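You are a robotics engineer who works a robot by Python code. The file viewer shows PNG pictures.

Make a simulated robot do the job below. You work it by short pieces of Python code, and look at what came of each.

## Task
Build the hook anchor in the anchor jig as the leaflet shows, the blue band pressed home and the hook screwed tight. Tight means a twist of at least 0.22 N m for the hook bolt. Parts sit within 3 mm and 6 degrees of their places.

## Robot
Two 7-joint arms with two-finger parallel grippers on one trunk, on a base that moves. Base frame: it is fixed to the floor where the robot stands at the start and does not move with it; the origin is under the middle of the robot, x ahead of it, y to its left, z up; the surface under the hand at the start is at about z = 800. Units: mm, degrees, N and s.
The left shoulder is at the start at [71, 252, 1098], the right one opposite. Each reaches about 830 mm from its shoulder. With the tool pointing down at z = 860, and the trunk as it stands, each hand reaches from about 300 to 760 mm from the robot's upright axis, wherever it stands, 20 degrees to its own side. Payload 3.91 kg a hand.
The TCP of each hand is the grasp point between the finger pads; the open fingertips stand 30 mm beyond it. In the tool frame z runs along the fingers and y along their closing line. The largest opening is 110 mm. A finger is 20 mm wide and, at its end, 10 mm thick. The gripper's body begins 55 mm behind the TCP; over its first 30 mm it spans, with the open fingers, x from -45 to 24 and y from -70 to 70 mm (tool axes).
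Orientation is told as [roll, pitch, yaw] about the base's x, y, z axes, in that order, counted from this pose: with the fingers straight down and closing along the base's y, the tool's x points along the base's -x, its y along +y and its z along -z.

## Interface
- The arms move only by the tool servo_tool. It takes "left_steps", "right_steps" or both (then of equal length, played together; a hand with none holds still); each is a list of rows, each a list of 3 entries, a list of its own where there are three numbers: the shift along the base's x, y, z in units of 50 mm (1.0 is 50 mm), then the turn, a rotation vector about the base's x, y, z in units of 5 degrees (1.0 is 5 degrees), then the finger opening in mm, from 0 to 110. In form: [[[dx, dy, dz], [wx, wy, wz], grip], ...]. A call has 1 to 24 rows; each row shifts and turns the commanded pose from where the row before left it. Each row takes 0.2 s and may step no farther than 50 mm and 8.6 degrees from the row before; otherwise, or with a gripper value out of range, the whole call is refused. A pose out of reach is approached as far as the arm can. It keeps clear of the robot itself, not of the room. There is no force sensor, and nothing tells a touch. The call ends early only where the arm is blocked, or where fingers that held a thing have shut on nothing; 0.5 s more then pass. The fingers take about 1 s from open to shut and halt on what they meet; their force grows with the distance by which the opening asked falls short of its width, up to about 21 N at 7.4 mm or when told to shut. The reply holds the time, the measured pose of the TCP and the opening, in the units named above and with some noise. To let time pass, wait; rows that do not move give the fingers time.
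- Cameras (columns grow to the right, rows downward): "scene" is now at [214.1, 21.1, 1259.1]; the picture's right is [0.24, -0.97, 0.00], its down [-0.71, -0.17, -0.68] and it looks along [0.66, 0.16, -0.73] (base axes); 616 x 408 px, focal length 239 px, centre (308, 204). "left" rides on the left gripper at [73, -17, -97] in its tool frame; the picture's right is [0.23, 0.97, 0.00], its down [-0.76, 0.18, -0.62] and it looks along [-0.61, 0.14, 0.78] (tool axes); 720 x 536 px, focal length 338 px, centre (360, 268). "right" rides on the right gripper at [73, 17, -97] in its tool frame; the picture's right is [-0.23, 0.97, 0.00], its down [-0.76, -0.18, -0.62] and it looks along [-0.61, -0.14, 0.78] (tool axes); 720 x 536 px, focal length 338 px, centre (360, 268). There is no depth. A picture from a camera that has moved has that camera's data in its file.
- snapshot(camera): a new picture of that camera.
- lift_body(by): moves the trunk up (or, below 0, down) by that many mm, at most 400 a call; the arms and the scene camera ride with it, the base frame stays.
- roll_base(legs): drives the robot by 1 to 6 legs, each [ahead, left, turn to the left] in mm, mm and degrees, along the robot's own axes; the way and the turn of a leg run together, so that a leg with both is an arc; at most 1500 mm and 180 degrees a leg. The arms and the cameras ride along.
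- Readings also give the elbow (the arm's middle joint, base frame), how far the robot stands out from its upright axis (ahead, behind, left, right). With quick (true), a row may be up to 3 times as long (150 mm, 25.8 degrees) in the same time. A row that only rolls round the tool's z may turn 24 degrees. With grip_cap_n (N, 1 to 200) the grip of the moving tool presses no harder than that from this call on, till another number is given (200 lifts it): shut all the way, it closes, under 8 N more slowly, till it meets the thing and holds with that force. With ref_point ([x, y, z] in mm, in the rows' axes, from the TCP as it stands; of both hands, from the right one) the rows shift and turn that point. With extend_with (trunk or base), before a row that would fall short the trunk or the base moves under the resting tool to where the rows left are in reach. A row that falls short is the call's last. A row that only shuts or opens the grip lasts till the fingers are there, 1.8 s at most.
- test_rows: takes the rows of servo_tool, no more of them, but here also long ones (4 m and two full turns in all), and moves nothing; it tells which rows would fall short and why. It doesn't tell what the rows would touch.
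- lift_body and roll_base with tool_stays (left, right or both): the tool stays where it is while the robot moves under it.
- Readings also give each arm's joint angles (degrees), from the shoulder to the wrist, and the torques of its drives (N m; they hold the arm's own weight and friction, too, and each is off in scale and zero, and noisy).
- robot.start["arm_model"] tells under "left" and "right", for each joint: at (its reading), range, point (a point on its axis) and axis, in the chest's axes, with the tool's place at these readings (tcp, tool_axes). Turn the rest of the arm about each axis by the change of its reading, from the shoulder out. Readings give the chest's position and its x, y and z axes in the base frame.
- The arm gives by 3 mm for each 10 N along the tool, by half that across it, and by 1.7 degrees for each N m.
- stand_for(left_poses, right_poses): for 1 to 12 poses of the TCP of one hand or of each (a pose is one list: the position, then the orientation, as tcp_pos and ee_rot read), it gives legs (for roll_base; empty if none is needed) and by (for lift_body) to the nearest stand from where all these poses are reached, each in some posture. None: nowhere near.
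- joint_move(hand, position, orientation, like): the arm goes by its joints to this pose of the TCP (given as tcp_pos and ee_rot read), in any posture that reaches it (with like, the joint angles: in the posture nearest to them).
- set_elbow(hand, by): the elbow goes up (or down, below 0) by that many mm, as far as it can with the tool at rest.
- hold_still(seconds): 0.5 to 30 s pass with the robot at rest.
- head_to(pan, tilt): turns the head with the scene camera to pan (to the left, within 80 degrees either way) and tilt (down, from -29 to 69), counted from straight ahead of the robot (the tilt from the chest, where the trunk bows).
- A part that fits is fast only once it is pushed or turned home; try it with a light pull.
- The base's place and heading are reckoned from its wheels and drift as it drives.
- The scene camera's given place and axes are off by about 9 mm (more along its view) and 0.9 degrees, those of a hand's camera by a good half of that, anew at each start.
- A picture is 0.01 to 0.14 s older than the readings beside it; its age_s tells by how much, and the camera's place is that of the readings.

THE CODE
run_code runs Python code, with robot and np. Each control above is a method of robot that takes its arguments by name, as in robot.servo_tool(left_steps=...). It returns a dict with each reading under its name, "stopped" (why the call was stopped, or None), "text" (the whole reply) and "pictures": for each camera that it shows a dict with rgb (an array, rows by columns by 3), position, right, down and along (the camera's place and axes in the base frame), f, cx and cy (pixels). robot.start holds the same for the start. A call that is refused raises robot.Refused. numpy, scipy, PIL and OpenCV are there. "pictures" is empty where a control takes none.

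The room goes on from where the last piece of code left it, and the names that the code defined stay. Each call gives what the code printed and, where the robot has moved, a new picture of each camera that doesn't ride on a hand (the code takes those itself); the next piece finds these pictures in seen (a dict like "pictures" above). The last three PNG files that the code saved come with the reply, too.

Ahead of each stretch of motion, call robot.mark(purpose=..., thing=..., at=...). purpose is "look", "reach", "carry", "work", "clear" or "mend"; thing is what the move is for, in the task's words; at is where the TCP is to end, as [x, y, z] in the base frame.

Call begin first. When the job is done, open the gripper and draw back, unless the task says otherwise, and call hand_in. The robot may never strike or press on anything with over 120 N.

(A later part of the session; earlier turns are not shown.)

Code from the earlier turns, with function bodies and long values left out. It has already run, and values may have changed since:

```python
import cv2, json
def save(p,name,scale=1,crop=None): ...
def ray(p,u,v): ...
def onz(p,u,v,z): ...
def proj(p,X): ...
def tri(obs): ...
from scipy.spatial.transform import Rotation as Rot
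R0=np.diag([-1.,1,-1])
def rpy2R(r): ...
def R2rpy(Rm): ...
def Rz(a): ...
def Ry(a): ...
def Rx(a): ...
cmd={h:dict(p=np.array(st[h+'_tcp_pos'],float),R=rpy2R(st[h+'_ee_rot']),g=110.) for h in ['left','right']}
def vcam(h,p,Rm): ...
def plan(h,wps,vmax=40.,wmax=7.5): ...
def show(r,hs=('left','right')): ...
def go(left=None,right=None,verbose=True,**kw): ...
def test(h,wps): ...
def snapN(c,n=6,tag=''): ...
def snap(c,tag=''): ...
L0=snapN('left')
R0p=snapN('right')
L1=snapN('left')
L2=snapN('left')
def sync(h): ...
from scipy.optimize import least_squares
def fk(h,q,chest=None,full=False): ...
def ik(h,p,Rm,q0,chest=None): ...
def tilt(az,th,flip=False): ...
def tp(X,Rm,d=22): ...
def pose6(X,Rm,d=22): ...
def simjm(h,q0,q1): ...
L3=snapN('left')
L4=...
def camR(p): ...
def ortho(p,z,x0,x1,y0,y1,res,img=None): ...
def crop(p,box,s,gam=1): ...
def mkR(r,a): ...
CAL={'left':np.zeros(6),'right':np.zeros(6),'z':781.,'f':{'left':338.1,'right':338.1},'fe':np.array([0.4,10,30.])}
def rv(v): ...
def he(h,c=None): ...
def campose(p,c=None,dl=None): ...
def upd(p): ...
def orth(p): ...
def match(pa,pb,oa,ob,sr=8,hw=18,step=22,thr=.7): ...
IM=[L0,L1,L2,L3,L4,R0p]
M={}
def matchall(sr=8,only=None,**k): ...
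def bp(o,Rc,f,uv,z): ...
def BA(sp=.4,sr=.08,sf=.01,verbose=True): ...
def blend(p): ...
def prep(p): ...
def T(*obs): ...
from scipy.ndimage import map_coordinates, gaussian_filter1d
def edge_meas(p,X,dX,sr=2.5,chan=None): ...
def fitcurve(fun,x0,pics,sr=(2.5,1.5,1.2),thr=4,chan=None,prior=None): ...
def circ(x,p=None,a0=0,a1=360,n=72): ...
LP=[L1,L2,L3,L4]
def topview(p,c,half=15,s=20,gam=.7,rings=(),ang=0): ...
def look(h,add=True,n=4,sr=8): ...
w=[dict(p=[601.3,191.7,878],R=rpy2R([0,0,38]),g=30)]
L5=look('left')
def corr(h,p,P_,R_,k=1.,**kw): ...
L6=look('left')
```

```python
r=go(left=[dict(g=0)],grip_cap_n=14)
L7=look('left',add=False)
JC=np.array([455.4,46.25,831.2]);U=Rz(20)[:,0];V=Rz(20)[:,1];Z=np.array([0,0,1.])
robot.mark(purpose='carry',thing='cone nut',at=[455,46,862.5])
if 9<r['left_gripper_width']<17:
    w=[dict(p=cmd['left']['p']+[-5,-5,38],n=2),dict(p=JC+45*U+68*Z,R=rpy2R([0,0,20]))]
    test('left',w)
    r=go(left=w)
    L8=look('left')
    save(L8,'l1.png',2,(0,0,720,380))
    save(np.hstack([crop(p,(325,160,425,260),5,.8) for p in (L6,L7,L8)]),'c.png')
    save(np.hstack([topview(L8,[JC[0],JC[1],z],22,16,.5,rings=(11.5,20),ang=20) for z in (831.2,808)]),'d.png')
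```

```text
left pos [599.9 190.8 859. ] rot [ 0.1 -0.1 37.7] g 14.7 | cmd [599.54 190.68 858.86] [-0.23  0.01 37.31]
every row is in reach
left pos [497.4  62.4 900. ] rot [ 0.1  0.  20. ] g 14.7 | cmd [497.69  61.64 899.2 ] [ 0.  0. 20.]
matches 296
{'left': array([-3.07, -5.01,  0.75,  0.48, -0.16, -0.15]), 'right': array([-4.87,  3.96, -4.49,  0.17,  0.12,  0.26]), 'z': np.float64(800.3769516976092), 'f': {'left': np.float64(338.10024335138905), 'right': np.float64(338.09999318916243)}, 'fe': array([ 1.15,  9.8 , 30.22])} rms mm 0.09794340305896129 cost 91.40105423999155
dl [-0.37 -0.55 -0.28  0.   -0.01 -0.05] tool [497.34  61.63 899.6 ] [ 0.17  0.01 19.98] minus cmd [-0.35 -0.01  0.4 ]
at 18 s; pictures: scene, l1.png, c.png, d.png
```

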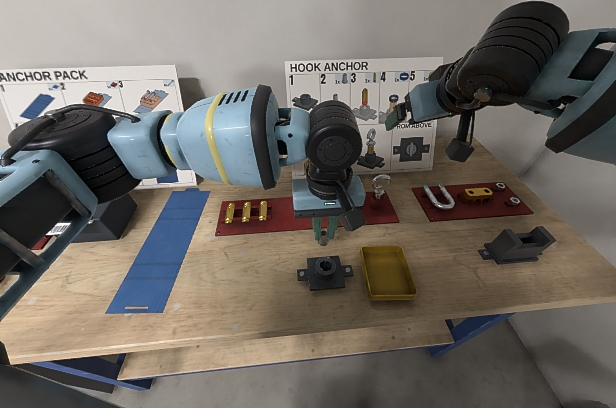

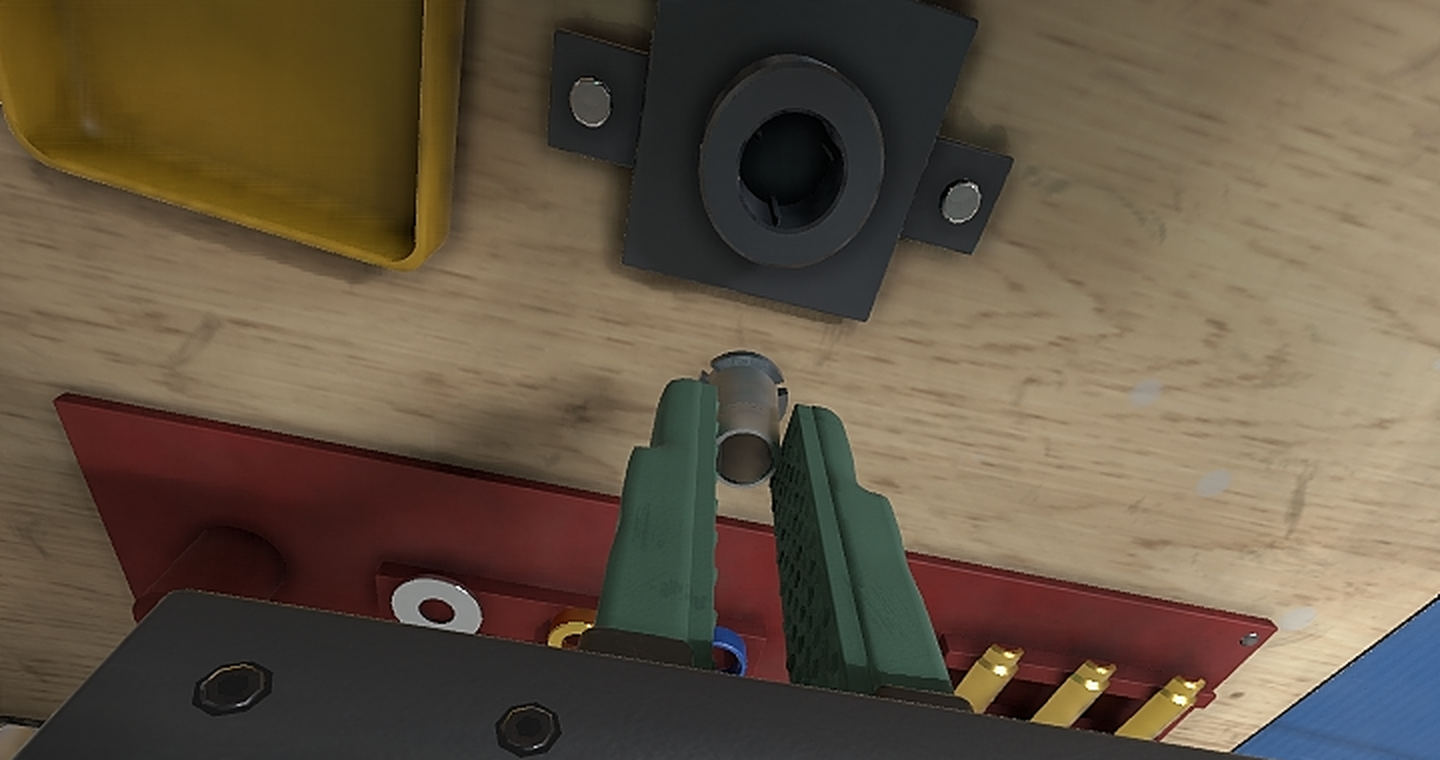

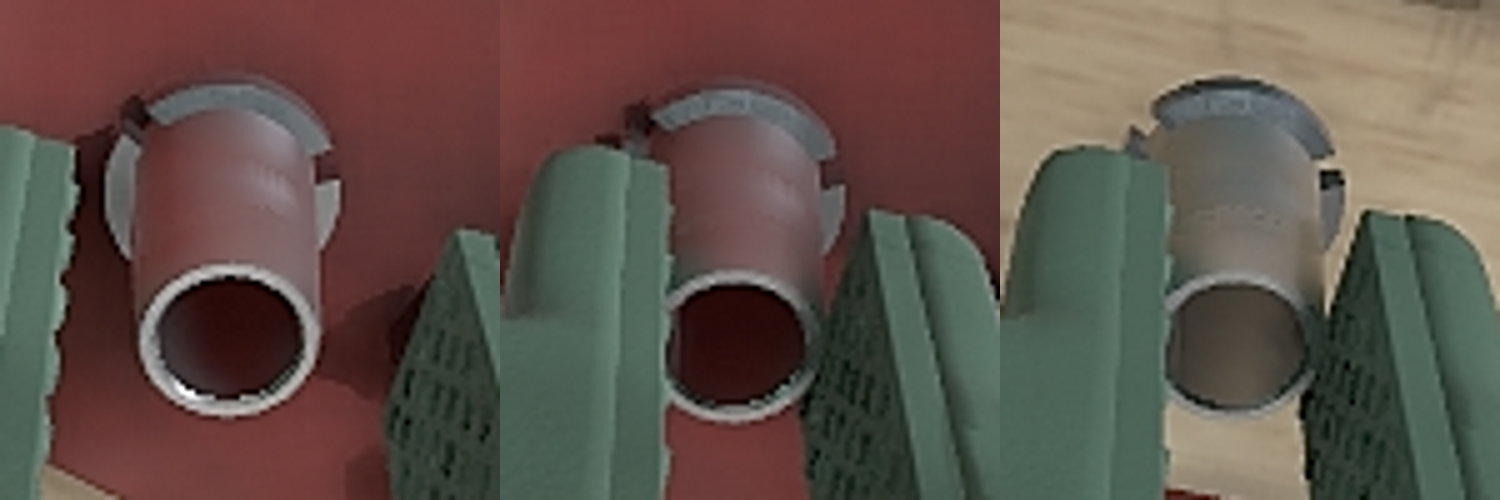

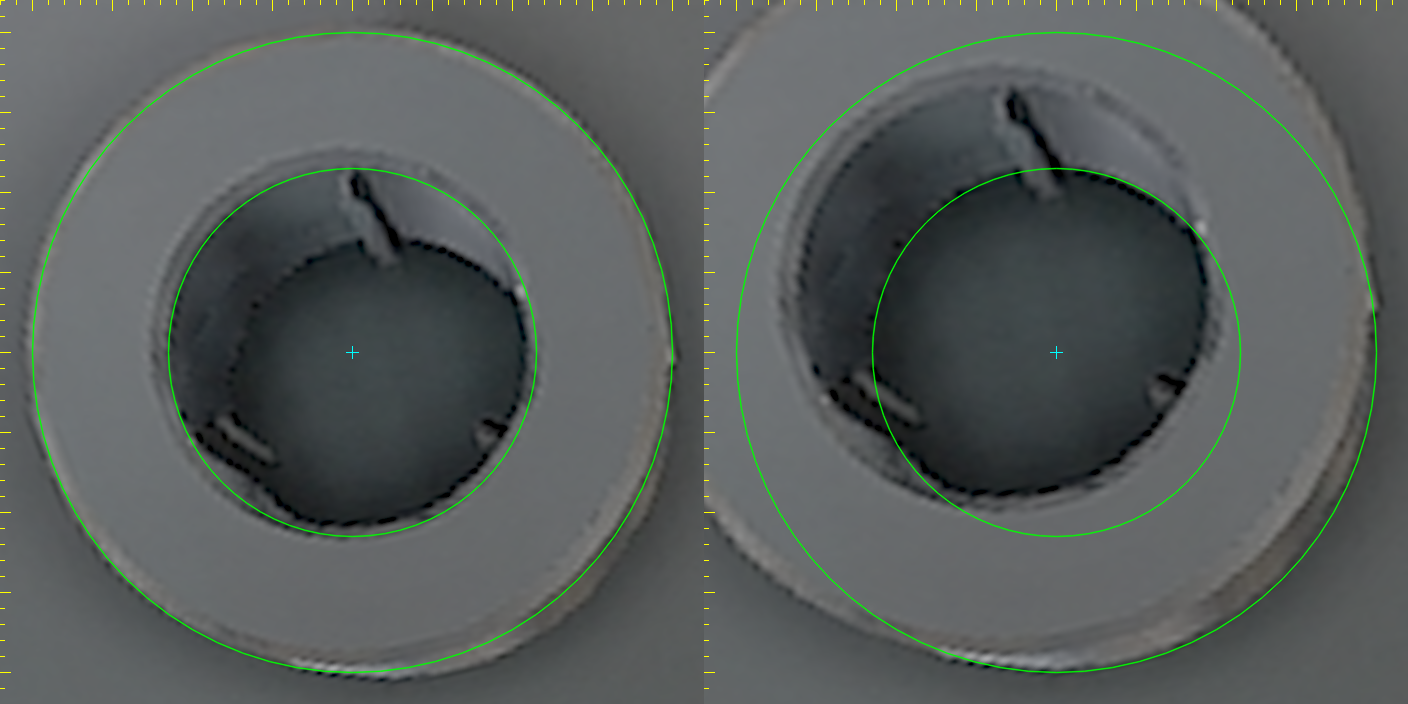

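```python
def intool(p):
    """picture with pose in a frame fixed to the tool: x fwd(-tool x), y, z up(-tool z)"""
    q=dict(p);t,Rc=he(p['cam']);q['position']=R0@t;q['right'],q['down'],q['along']=(R0@Rc).T;return q
print('jig in',fitcurve(circ,[455.5,46.7,831,11.4],[L0,R0p,L8],thr=2))
print('jig out',fitcurve(circ,[455.5,46.7,831,20],[L0,R0p,L8],thr=2))
print('screws',T((L0,30+974/8,392/8),(R0p,390+1016/10,25+367/10),(L8,961/2,203/2),(L3,95/2,208/2)),T((L0,30+166/8,511/8),(R0p,390+200/10,25+905/10),(L8,590/2,102/2)))
print('cone out',fitcurve(circ,[601,191.3,835.2,7.2],LP+[L0,L5,L6],sr=(1.2,1,1)), L6['tp'])
save(np.vstack([np.hstack([topview(intool(p),[.9,0,z],14,20,rings=(7.3,11.2)) for z in (-23.1,-48.5)]) for p in (L6,L8)]),'c.png')
```

```text
jig in (array([455.64,  46.54, 831.36,  11.35]), 0.17, 217)
jig out (array([455.54,  46.51, 831.51,  19.97]), 0.19, 212)
screws (array([439.51,  90.69, 808.3 ]), np.float64(0.4)) (array([471.47,   2.34, 808.02]), np.float64(0.4))
cone out (array([601.13, 191.81, 835.77,   7.26]), 0.15, 416) [600.   191.6  859.03]
at 18 s; pictures: c.png
```

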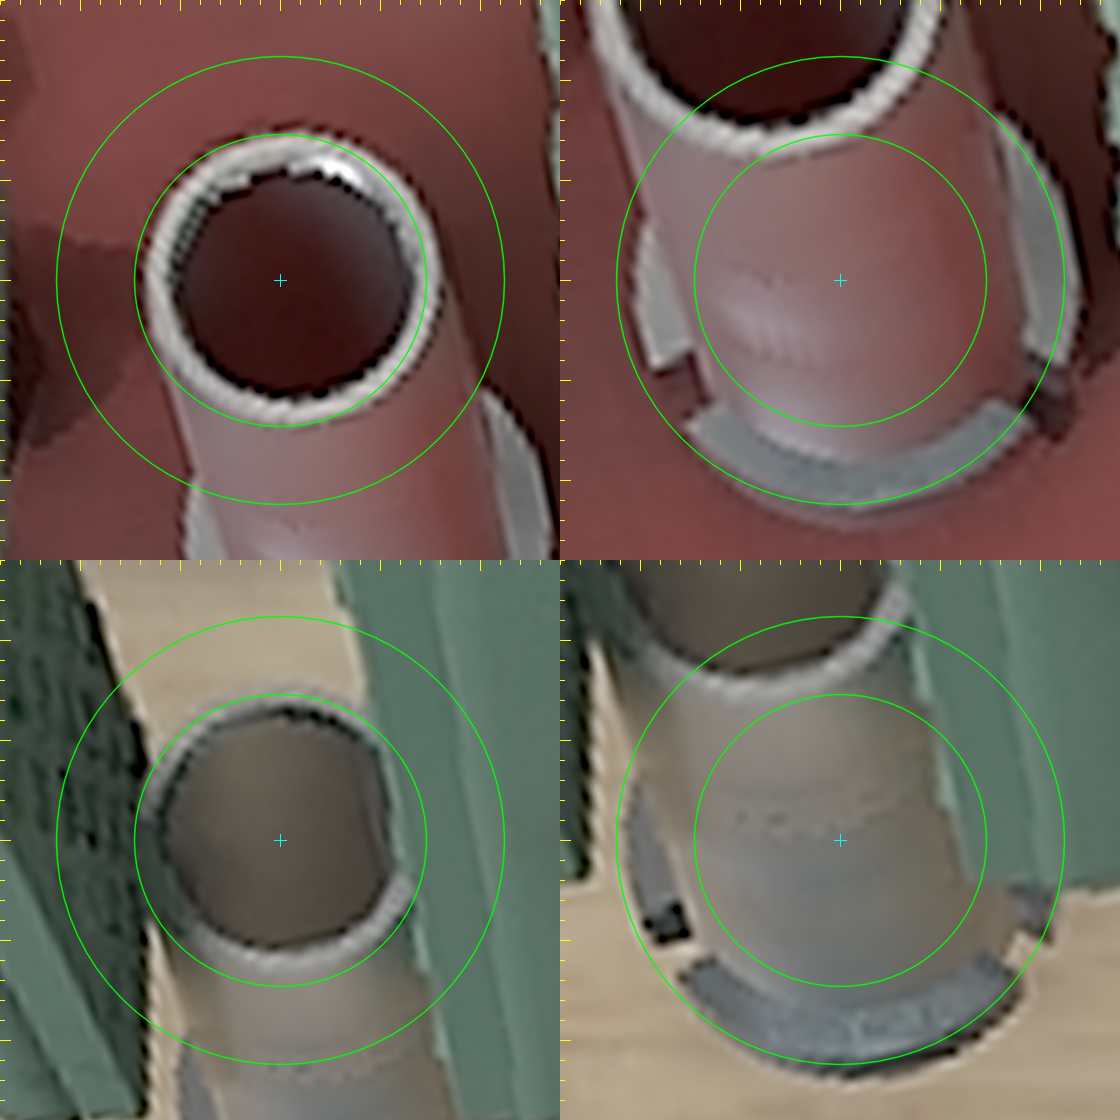

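```python
JC=np.array([455.55,46.52,831.4])
Pc=JC-1.0*U+.3*V
r=go(left=[corr('left',L8,Pc+57.5*Z,rpy2R([0,0,20.6]),k=.7,n=3)])
L9=look('left')
def jigfit(pics,x0=None):
    a=fitcurve(circ,np.r_[JC,11.35],pics,thr=2)[0];b=fitcurve(circ,np.r_[JC,20],pics,thr=2)[0];return (a[:3]+b[:3])/2
JC=jigfit([L0,R0p,L8]);print(JC)
print('cone bottom - jig (u,v,z)',Rz(20).T@(L9['tp']+L9['tR']@np.array([-1.,-.3,54.7])-JC))
print(r['left_joint torques'])
save(np.hstack([topview(L9,JC,22,16,.6,rings=(11.35,20),ang=20),topview(L9,JC+9*Z,22,16,.6,rings=(11.2,),ang=20)]),'d.png')
```

```text
left pos [454.4  47.3 889.2] rot [ 0.1  0.1 20.6] g 14.7 | cmd [454.75  46.47 888.62] [-0.12 -0.01 20.61]
matches 350
{'left': array([-3.  , -4.97,  0.76,  0.46, -0.19, -0.13]), 'right': array([-4.86,  4.14, -4.49,  0.19,  0.09,  0.27]), 'z': np.float64(800.3873547928372), 'f': {'left': np.float64(338.1002153518464), 'right': np.float64(338.1000307609196)}, 'fe': array([ 1.15,  9.81, 30.22])} rms mm 0.09365200586973597 cost 104.8799771295429
dl [ 0.38 -0.27  0.13  0.03 -0.1   0.01] tool [455.18  47.17 889.39] [ 0.04 -0.02 20.62] minus cmd [0.43 0.7  0.77]
[455.44  46.64 831.43]
cone bottom - jig (u,v,z) [0.95 0.34 3.26]
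[17.63, -0.2, 8.6, -0.33, 0.28, -0.12, 0.07]
at 19 s; pictures: scene, d.png
```

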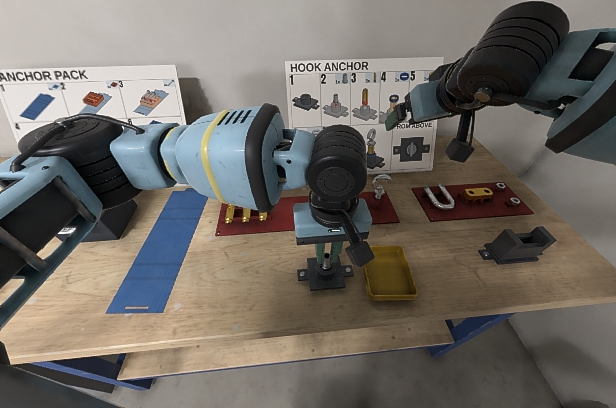

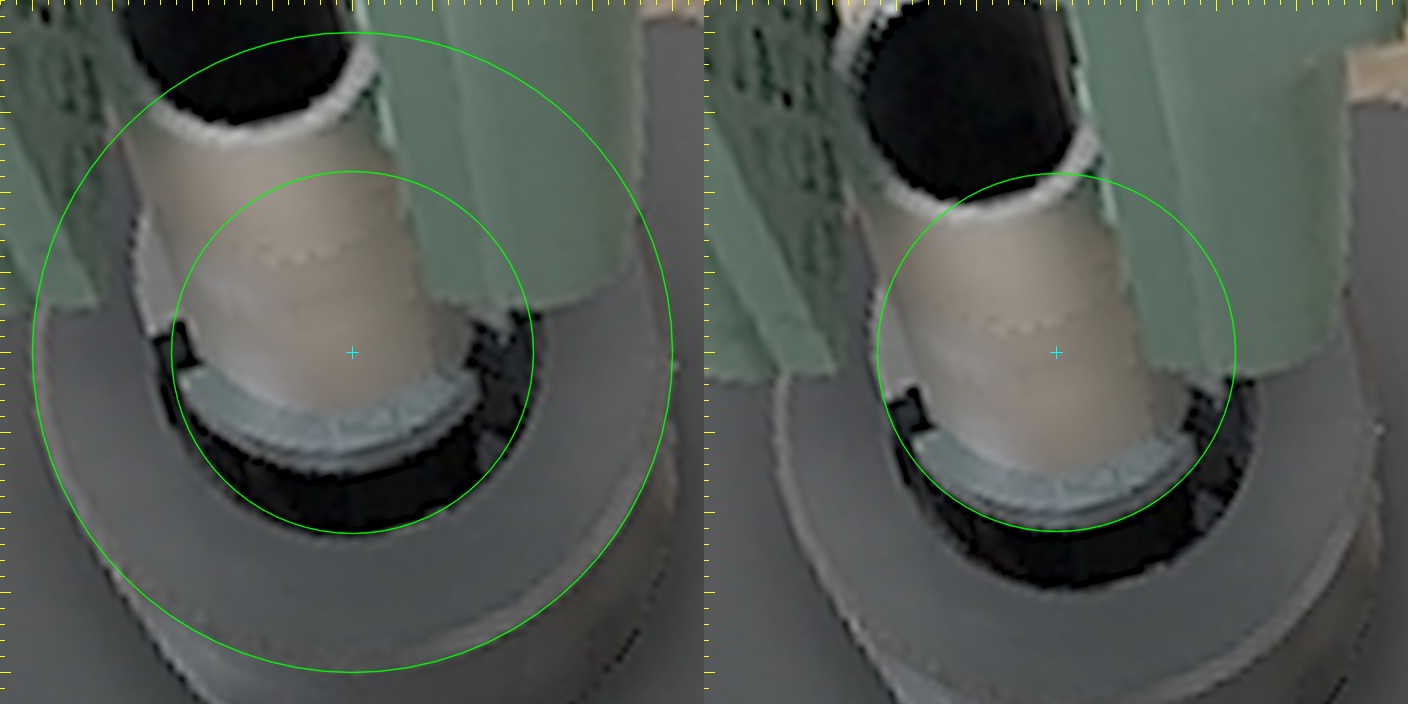

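```python
def loc(p,sr=8):
    """localise one picture against the calibrated ones"""
    prep(p)
    for q in IM:
        if q.get('okey')!=(CAL['z'],): q['o']=orth(q);q['okey']=(CAL['z'],)
    ob=orth(p);XX=[];UV=[]
    for q in IM:
        m=match(q,p,q['o'],ob,sr)
        if len(m)>=6: XX.append(bp(q['position'],camR(q),q['f'],m[:,:2],CAL['z']));UV.append(m[:,2:])
    if not XX: print('no matches');return p
    XX=np.vstack(XX);UV=np.vstack(UV)
    def f(dl):
        o,Rc=campose(p,None,dl)[:2]
        return np.r_[(bp(o,Rc,p['f'],UV,CAL['z'])-XX)[:,:2].ravel()/.3,dl/[.5,.5,.5,.1,.1,.1]]
    s=least_squares(f,p['dl'],loss='soft_l1');p['dl']=s.x;upd(p)
    print('loc n',len(XX),'dl',p['dl'],'tool',p['tp'],R2rpy(p['tR']),'minus cmd',p['tp']-cmd[p['cam']]['p'])
    return p
def see(h,n=4): return loc(snapN(h,n))
c=cmd['left']['p']
r=go(left=[dict(p=c-.95*U-.3*V-1.5*Z),dict(p=c-.95*U-.3*V-10*Z,n=4)])
L10=see('left')
print('cone bottom - jig (u,v,z)',Rz(20).T@(L10['tp']+L10['tR']@np.array([-1.,-.3,54.7])-JC))
print(r['left_joint torques'])
save(np.hstack([crop(p,(325,150,425,260),7,.7) for p in (L9,L10)]),'c.png')
```

```text
left pos [454.7  45.2 878.9] rot [ 0.1  0.1 20.6] g 14.7 | cmd [453.96  45.86 878.62] [-0.12 -0.01 20.61]
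loc n 676 dl [-0.18  1.02  0.42  0.01 -0.01 -0.01] tool [454.39  46.08 879.76] [ 0.07  0.01 20.64] minus cmd [0.43 0.22 1.14]
cone bottom - jig (u,v,z) [-0.18 -0.39 -6.38]
[17.27, 0.58, 8.37, 0.23, 0.13, 0.03, 0.13]
at 21 s; pictures: scene, c.png
```

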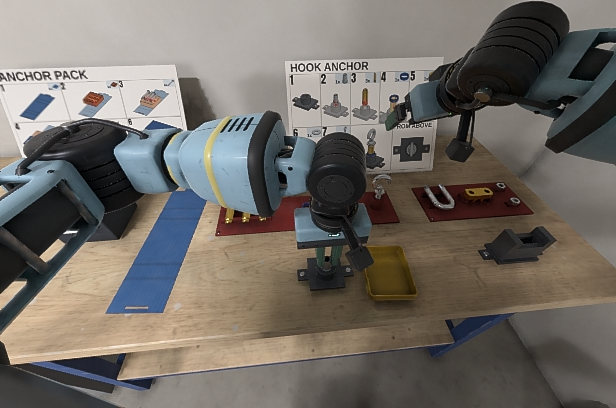

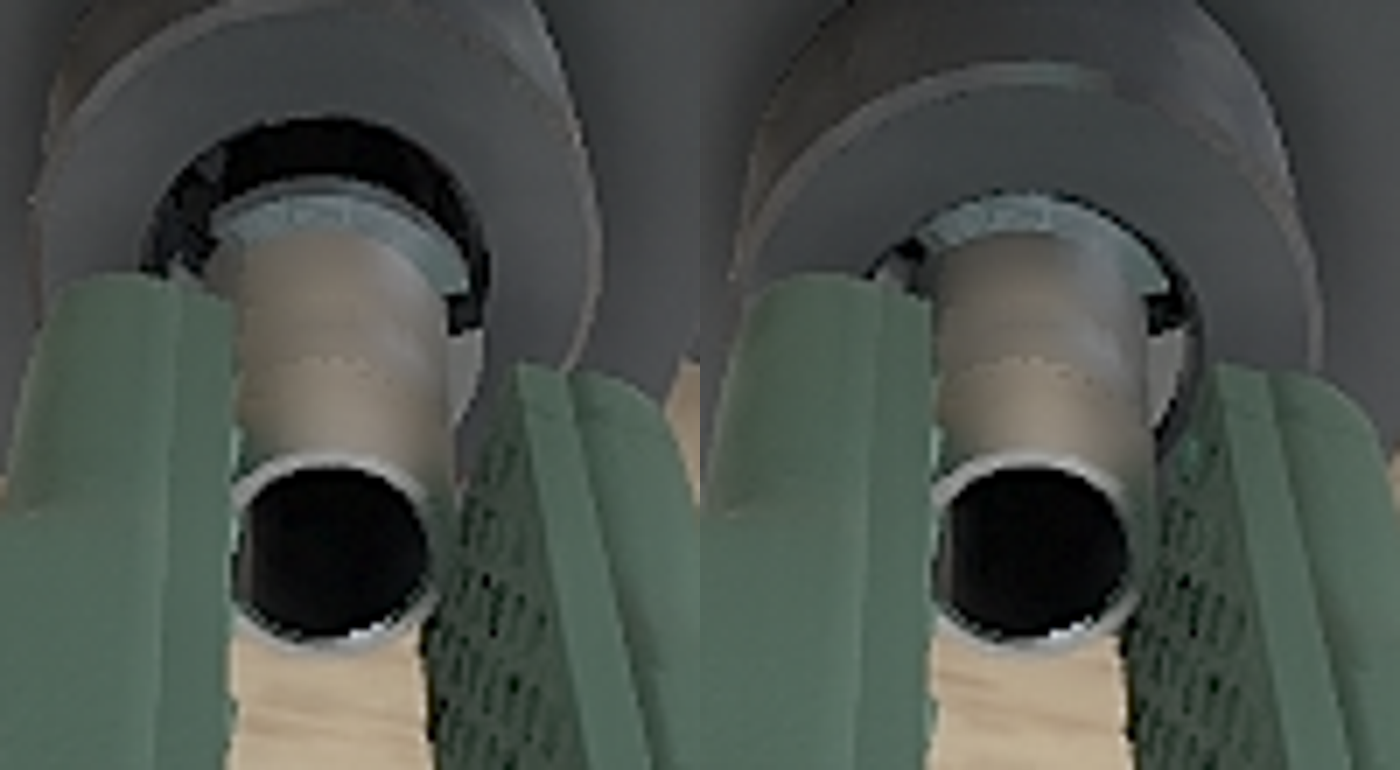

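```python
c=cmd['left']['p']
r=go(left=[dict(p=c+.2*V-16.7*Z,n=4)])
L11=see('left')
print('cone bottom - jig (u,v,z)',Rz(20).T@(L11['tp']+L11['tR']@np.array([-1.,-.3,54.7])-JC))
print(r['left_joint torques'])
save(np.hstack([crop(p,(325,150,425,260),7,.7) for p in (L10,L11)]),'c.png')
# shells from above
save(np.vstack([topview(p,[551,259,816],62,10,.8,ang=20)[220:1020] for p in (L2,L6)]),'d.png')
```

```text
left pos [454.2  45.9 861.6] rot [ 0.1  0.1 20.6] g 14.7 | cmd [453.89  46.05 861.92] [-0.12 -0.01 20.61]
loc n 509 dl [ 0.07  0.81  1.22  0.01 -0.08  0.08] tool [454.59  46.15 862.86] [ 0.08  0.04 20.64] minus cmd [0.69 0.1  0.94]
cone bottom - jig (u,v,z) [ -0.01  -0.38 -23.28]
[17.36, 0.39, 8.18, 0.13, 0.1, 0.03, 0.08]
at 22 s; pictures: scene, c.png, d.png
```

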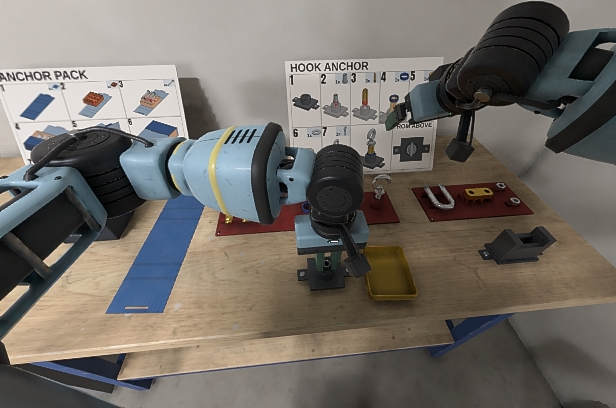

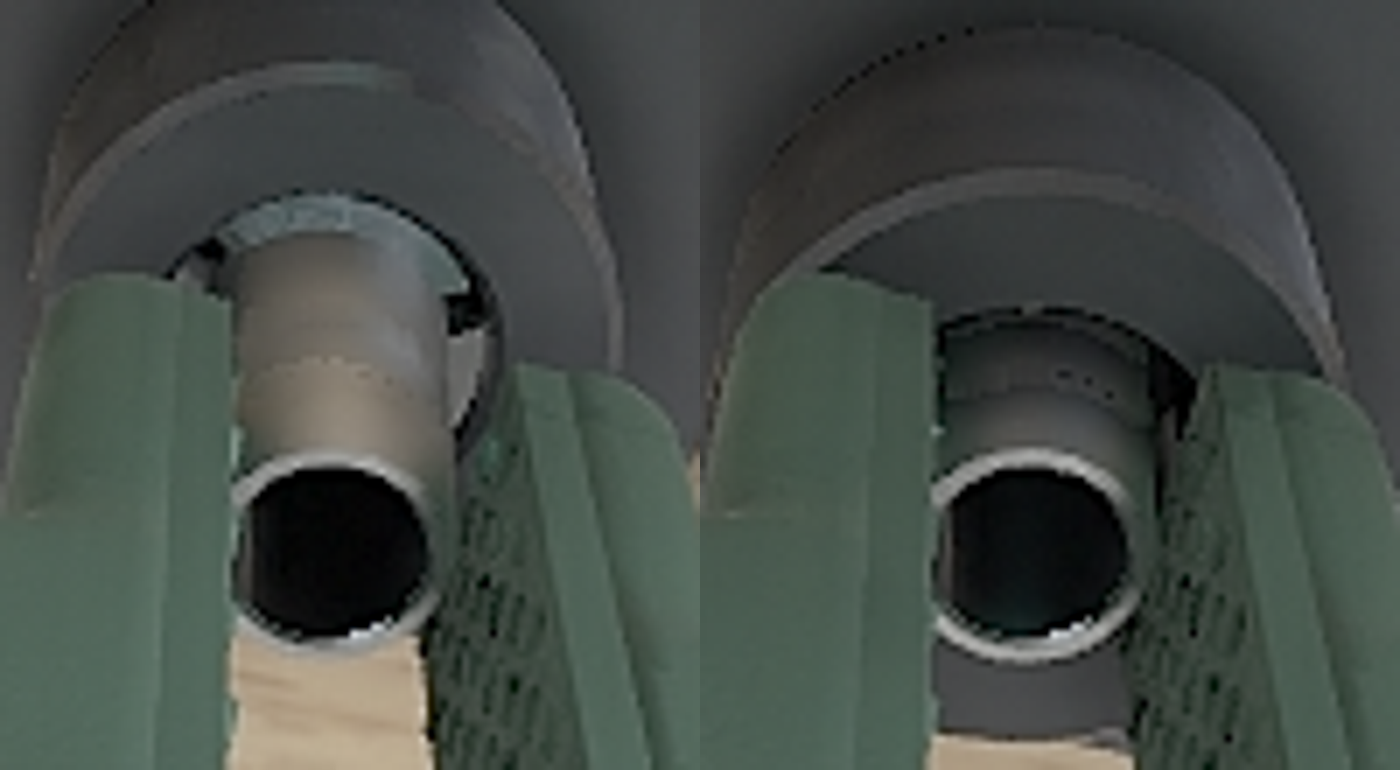

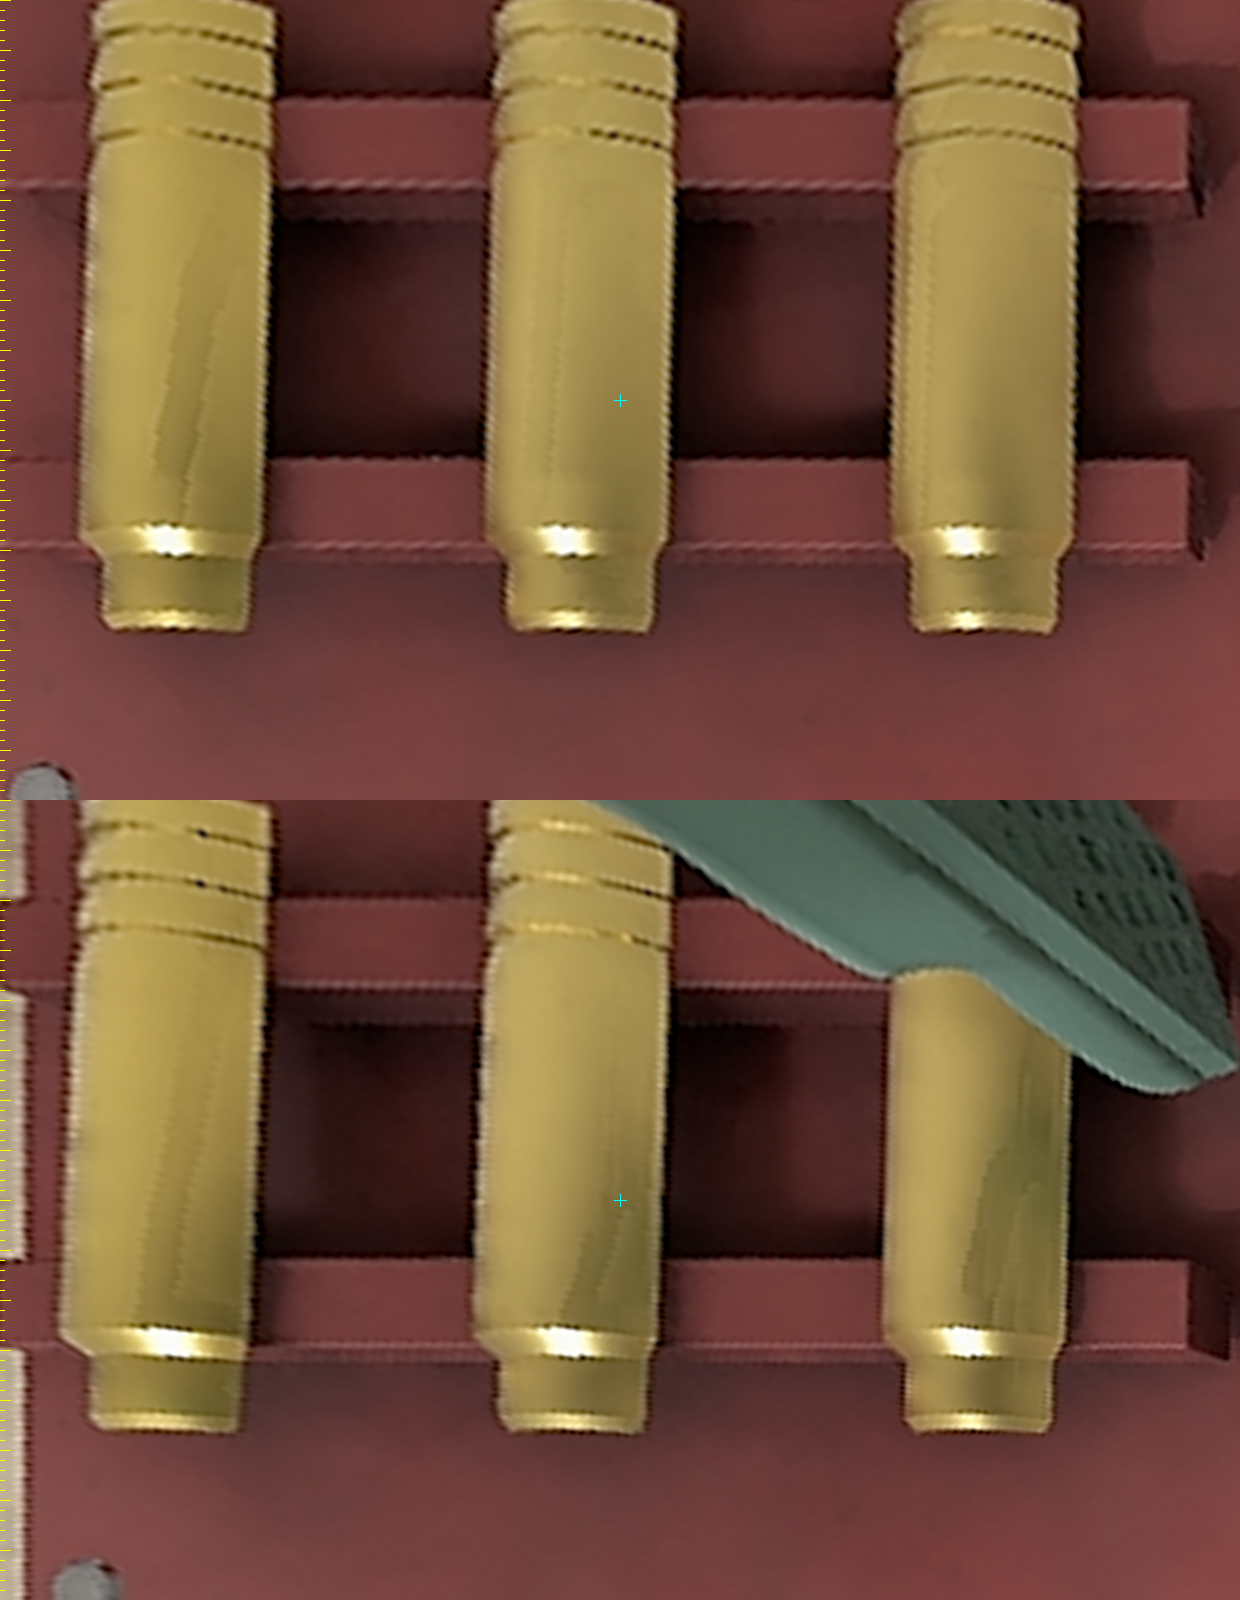

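```python
SH=dict(R=11.,al=56.,Rn=8.9,L=63.,ri=6.)
def shell_curves(o,Rs,p,S_=None,ends=True,smin=16,smax=None):
    S_=S_ or SH;R_,al,Rn,L_,ri=[S_[k] for k in ('R','al','Rn','L','ri')];al=np.radians(al)
    c=Rs.T@(p['position']-o);X=[];D=[]
    t=np.linspace(-al,al,57)
    for ss,rr in ((np.linspace(smin,L_-11,18),R_),(np.linspace(L_-6,L_-2,3),Rn)):
        for s in ss:
            rin=max(ri,9.0-s*.06)
            sec=np.r_[np.c_[rr*np.cos(t),rr*np.sin(t)],[[rin*np.cos(al),rin*np.sin(al)],[rin*np.cos(al),-rin*np.sin(al)]]]
            d=sec-c[:2];d0=-c[:2]/np.linalg.norm(c[:2]);a=(d[:,1]*d0[0]-d[:,0]*d0[1])/(d@d0)
            for k in (a.argmin(),a.argmax()): X.append([*sec[k],s]);D.append([0,0,1])
    if ends:
        for a in np.linspace(-al*.8,al*.8,11):
            rr=R_ if c[2]>0 else 9.
            X.append([rr*np.cos(a),rr*np.sin(a),0]);D.append([-np.sin(a),np.cos(a),0])
            rr=Rn-1 if c[2]<L_ else ri
            X.append([rr*np.cos(a),rr*np.sin(a),L_]);D.append([-np.sin(a),np.cos(a),0])
    return o+np.array(X)@Rs.T,np.array(D,float)@Rs.T
Rlie=np.stack([Z,np.cross(-U,Z),-U],1)
green=lambda a:a[...,1]-.3*a[...,0]
c0=np.array([551,259,816.])
x0=np.r_[np.concatenate([np.r_[c0+40*U+v*V-4*Z,0,0,0] for v in (43.5,3.5,-36.8)]),11,56,8.9,63]
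def fun3(x,p):
    S_=dict(R=x[18],al=x[19],Rn=x[20],L=x[21],ri=6.);out=[]
    for k in range(3):
        if (p is L3 and k==0) or ((p is L5 or p is L6) and k>0): continue
        out.append(shell_curves(x[6*k:6*k+3],Rlie@rv(x[6*k+3:6*k+6]),p,S_))
    return np.vstack([o[0] for o in out]),np.vstack([o[1] for o in out])
x,e,n=fitcurve(fun3,x0,[L0,L1,L2,L3,L4,L5,L6,R0p],sr=(4,2.5,1.5),chan=green,prior=[5,5,5,3,3,.2]*3+[1,5,1,3])
print(x[:18].reshape(3,6),x[18:],e,n)
SH.update(R=x[18],al=x[19],Rn=x[20],L=x[21]);SHELL=[(x[6*k:6*k+3],Rlie@rv(x[6*k+3:6*k+6])) for k in range(3)]
def overlay(p,X,box,s,gam=.8,col=(0,255,255)):
    a=crop(p,box,s,gam).copy()
    for u,v in proj(p,X): cv2.circle(a,(int((u-box[0])*s),int((v-box[1])*s)),1,col,-1)
    return a
save(np.vstack([overlay(L2,fun3(x,L2)[0],(375,75,625,245),5),overlay(L5,fun3(x,L5)[0],(400,130,650,310),5)]),'c.png')
for nm,obs in dict(r1a=[(L2,375+202/6,75+136/6),(L4,762/2,194/2),(L5,921/2,279/2),(L3,408/2,458/2)],r1b=[(L2,375+168/6,75+245/6),(L4,755/2,221/2),(L5,898/2,313/2),(L3,418/2,472/2)],r2a=[(L2,375+80/6,75+545/6),(L4,737/2,299/2),(L5,824/2,401/2),(L3,443/2,511/2)]).items():
    X,e=T(*obs);print(nm,X,e,SHELL[2][1].T@(X-SHELL[2][0]))
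```

```text
[[572.24 312.44 810.7   -0.05   2.39   0.07]
 [585.91 274.82 810.74  -0.15   2.41  -0.02]
 [599.54 237.26 810.66  -0.08   2.52  -0.01]] [10.73 57.    8.59 61.61] 0.13 1222
r1a [556.69 200.81 814.87] 0.4 [  1.89 -19.67  52.84]
r1b [565.03 203.99 815.15] 0.9 [  2.56 -19.52  43.94]
r2a [590.97 213.01 815.32] 0.5 [  3.94 -19.88  16.51]
at 22 s; pictures: c.png
```

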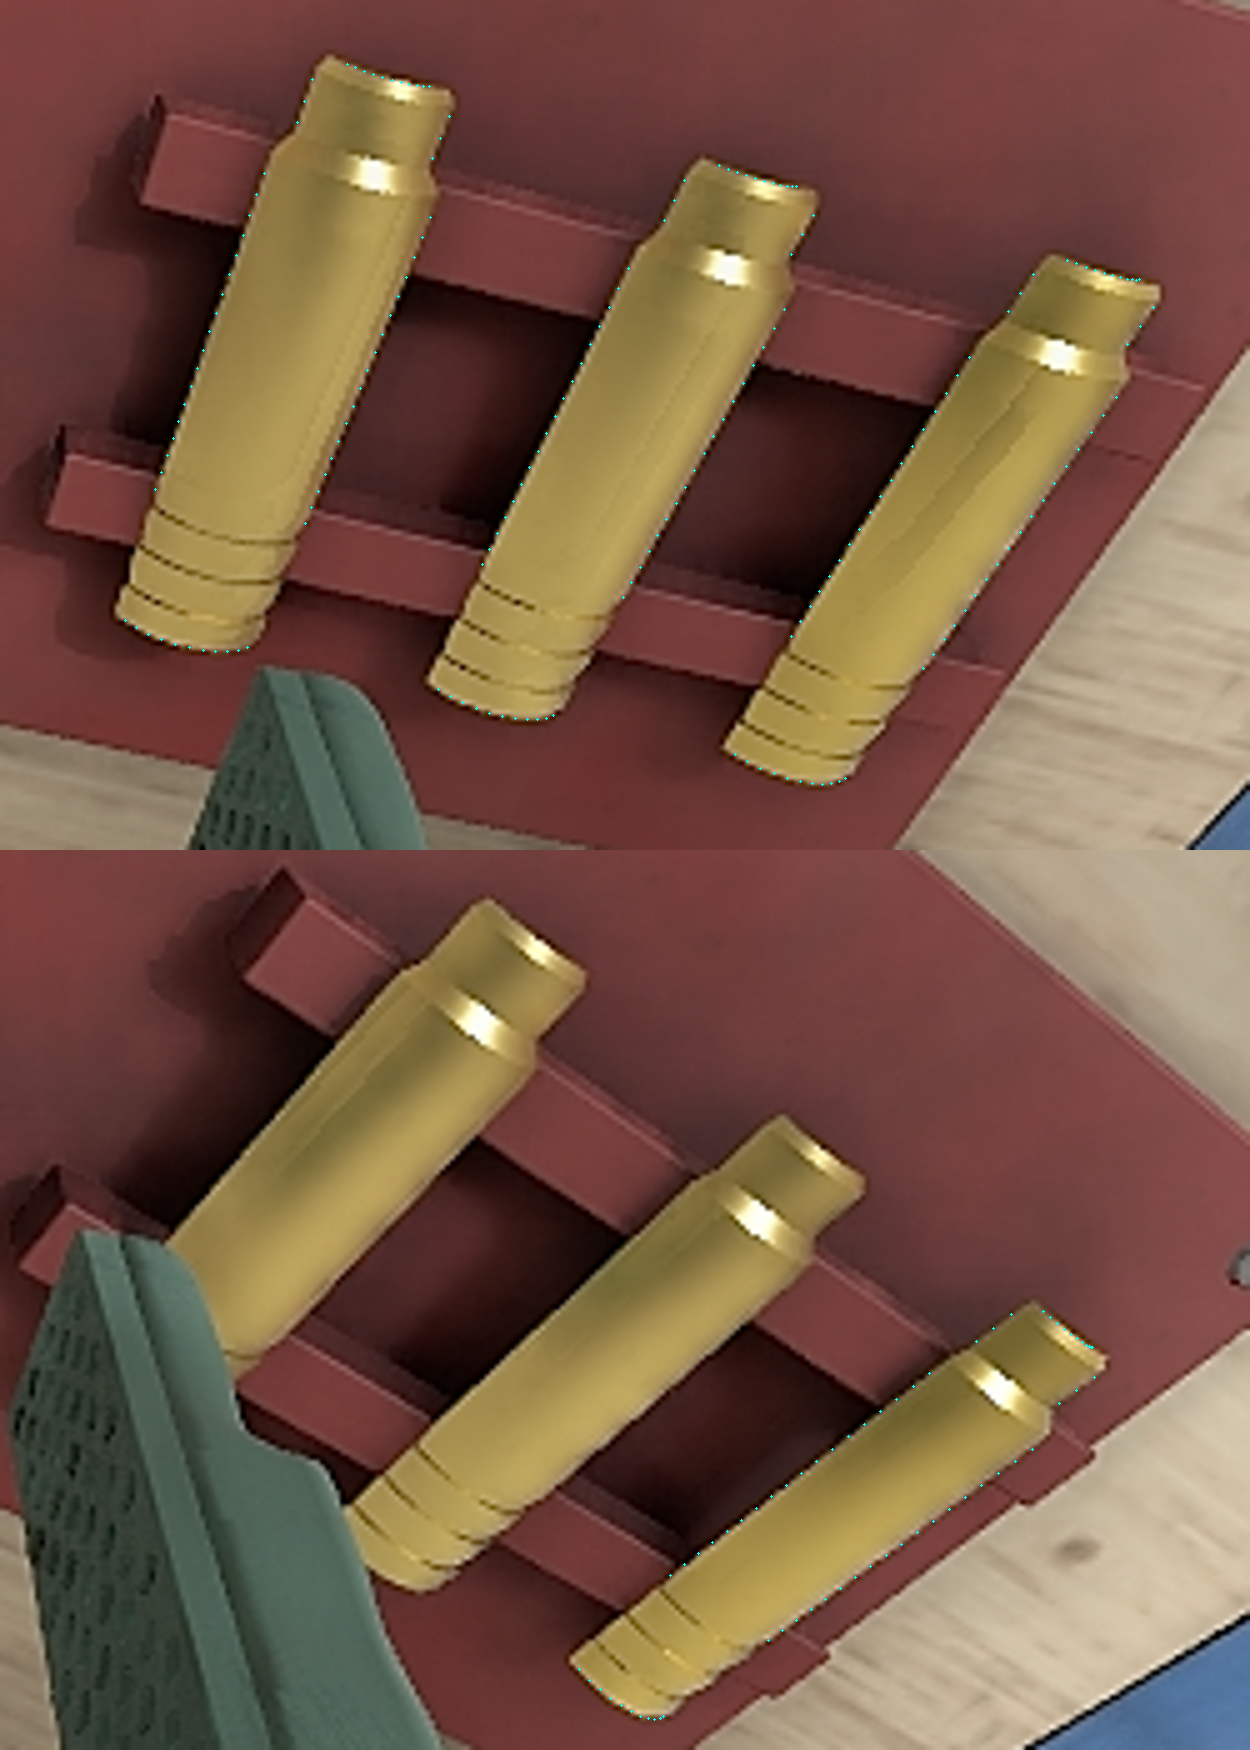

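```python
def shell_grasp(xv,sv,phi=52.4):
    f=np.radians(phi);z=np.array([-np.cos(f),0,-np.sin(f)]);x=np.array([-np.sin(f),0,np.cos(f)])
    Rg=np.stack([x,np.cross(z,x),z],1);return np.array([xv,0,sv])-30.2*z-9.8*x,Rg
def toolpose(o,Rs,G): return o+Rs@G[0],Rs@G[1]
G=shell_grasp(.5,39.5)
pg,Rg=toolpose(*SHELL[2],G);print(pg,R2rpy(Rg))
JA=19.8
for az in (-60,60,180):
    pp,Rp=toolpose(np.r_[JC[:2],845],Rz(JA+az),G);print(az,pp,R2rpy(Rp),ik('left',pp,Rp,np.array([110,20,-100,90,90,-90,30.])))
c=cmd['left']['p']
robot.mark(purpose='clear',thing='cone nut',at=(c+25*Z).tolist())
r=go(left=[dict(g=28)])
L12=see('left')
print('cone top',fitcurve(circ,[*JC[:2],839.6,7.26],[L12],sr=(1.2,1),prior=[5,5,.01,.01]))
w=[dict(p=c+25*Z),dict(p=(c+pg)/2+55*Z,R=rpy2R([0,-28,20])),dict(p=pg+20*Z,R=Rg)]
wr=[dict(p=[570,-270,1020],R=rpy2R([0,0,-20]),g=50,n=9)]
test('left',w+[dict(p=pg)]);test('right',wr)
```

```text
[546.69 218.1  839.85] [  0.01 -49.88  19.92]
-60 [475.83  29.41 902.45] [  0.   37.6 -40.2] (array([ 126.43,   -2.81, -110.28,   63.22,  119.95, -109.7 ,   23.19]), np.float64(0.0024643970904118066))
60 [460.17  72.9  902.45] [ 0.  37.6 79.8] (array([103.23,  42.41, -76.99, 110.16, 101.36, -64.97, 141.66]), np.float64(0.0008605357697105783))
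180 [430.33  37.59 902.45] [   0.    37.6 -160.2] (array([ 134.4 ,    8.55, -110.46,  123.16,   65.22,  -93.57,  -43.89]), np.float64(0.0010318055758683148))
left pos [454.3  45.9 861.4] rot [ 0.1  0.1 20.6] g 27.8 | cmd [453.89  46.05 861.92] [-0.12 -0.01 20.61]
loc n 466 dl [-0.09  0.9   0.75  0.02 -0.12  0.06] tool [454.52  46.24 862.19] [ 0.07  0.   20.63] minus cmd [0.63 0.19 0.27]
cone top (array([455.57,  46.94, 839.6 ,   7.26]), 0.3, 54)
every row is in reach
every row is in reach
at 22 s; pictures: scene
```

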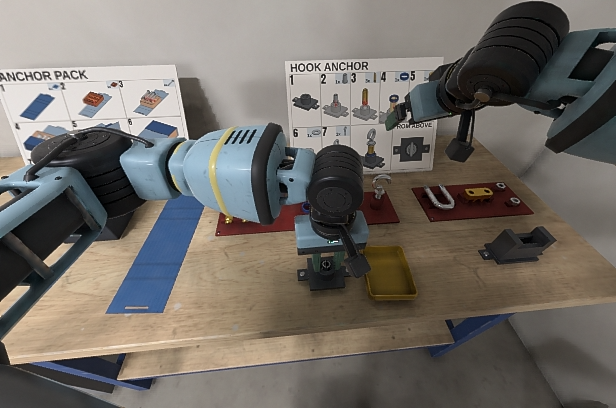

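```python
robot.mark(purpose='reach',thing='first shell',at=pg.tolist())
r=go(left=w,right=wr);print(r['left_joint angles'],r['right_joint angles'])
L13=look('left');R2=look('right',sr=14)
save(L13,'l1.png',2,(0,0,720,380));save(R2,'r1.png',2,(0,0,720,380))
save(overlay(L13,np.vstack([shell_curves(*s,L13)[0] for s in SHELL]),(280,100,560,260),5),'c.png')
```

```text
left pos [545.8 216.3 861.1] rot [  0.  -50.1  20.1] g 27.8 | cmd [546.69 218.1  859.85] [  0.01 -49.88  19.92]
right pos [ 571.7 -270.3 1019.7] rot [ -0.1  -0.2 -20. ] g 50.3 | cmd [ 570. -270. 1020.] [ -0.   0. -20.]
[117.1, 42.0, -108.4, 121.4, 28.3, -88.5, 109.7] [131.1, 42.6, -87.4, 85.1, -82.8, 100.7, -116.6]
matches 0
{'left': array([-3.  , -4.97,  0.76,  0.46, -0.19, -0.13]), 'right': array([-4.86,  4.14, -4.49,  0.19,  0.09,  0.27]), 'z': np.float64(800.3873547928372), 'f': {'left': np.float64(338.1002153518464), 'right': np.float64(338.1000307609196)}, 'fe': array([ 1.15,  9.81, 30.22])} rms mm 0.09365200586973597 cost 104.8799771295429
dl [0. 0. 0. 0. 0. 0.] tool [545.66 216.63 860.83] [  0.02 -50.13  20.13] minus cmd [-1.02 -1.47  0.98]
matches 21
{'left': array([-2.96, -4.98,  0.71,  0.46, -0.19, -0.13]), 'right': array([-4.81,  4.22, -4.82,  0.23,  0.07,  0.28]), 'z': np.float64(800.3546582711148), 'f': {'left': np.float64(338.1001610698586), 'right': np.float64(338.100038471266)}, 'fe': array([ 1.17,  9.81, 30.24])} rms mm 0.09448277919775501 cost 107.67911490431405
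dl [-0.12  0.11  0.05  0.02  0.02 -0.02] tool [ 571.44 -269.67 1019.92] [ -0.12  -0.16 -19.99] minus cmd [ 1.44  0.33 -0.08]
at 25 s; pictures: scene, l1.png, r1.png, c.png
```

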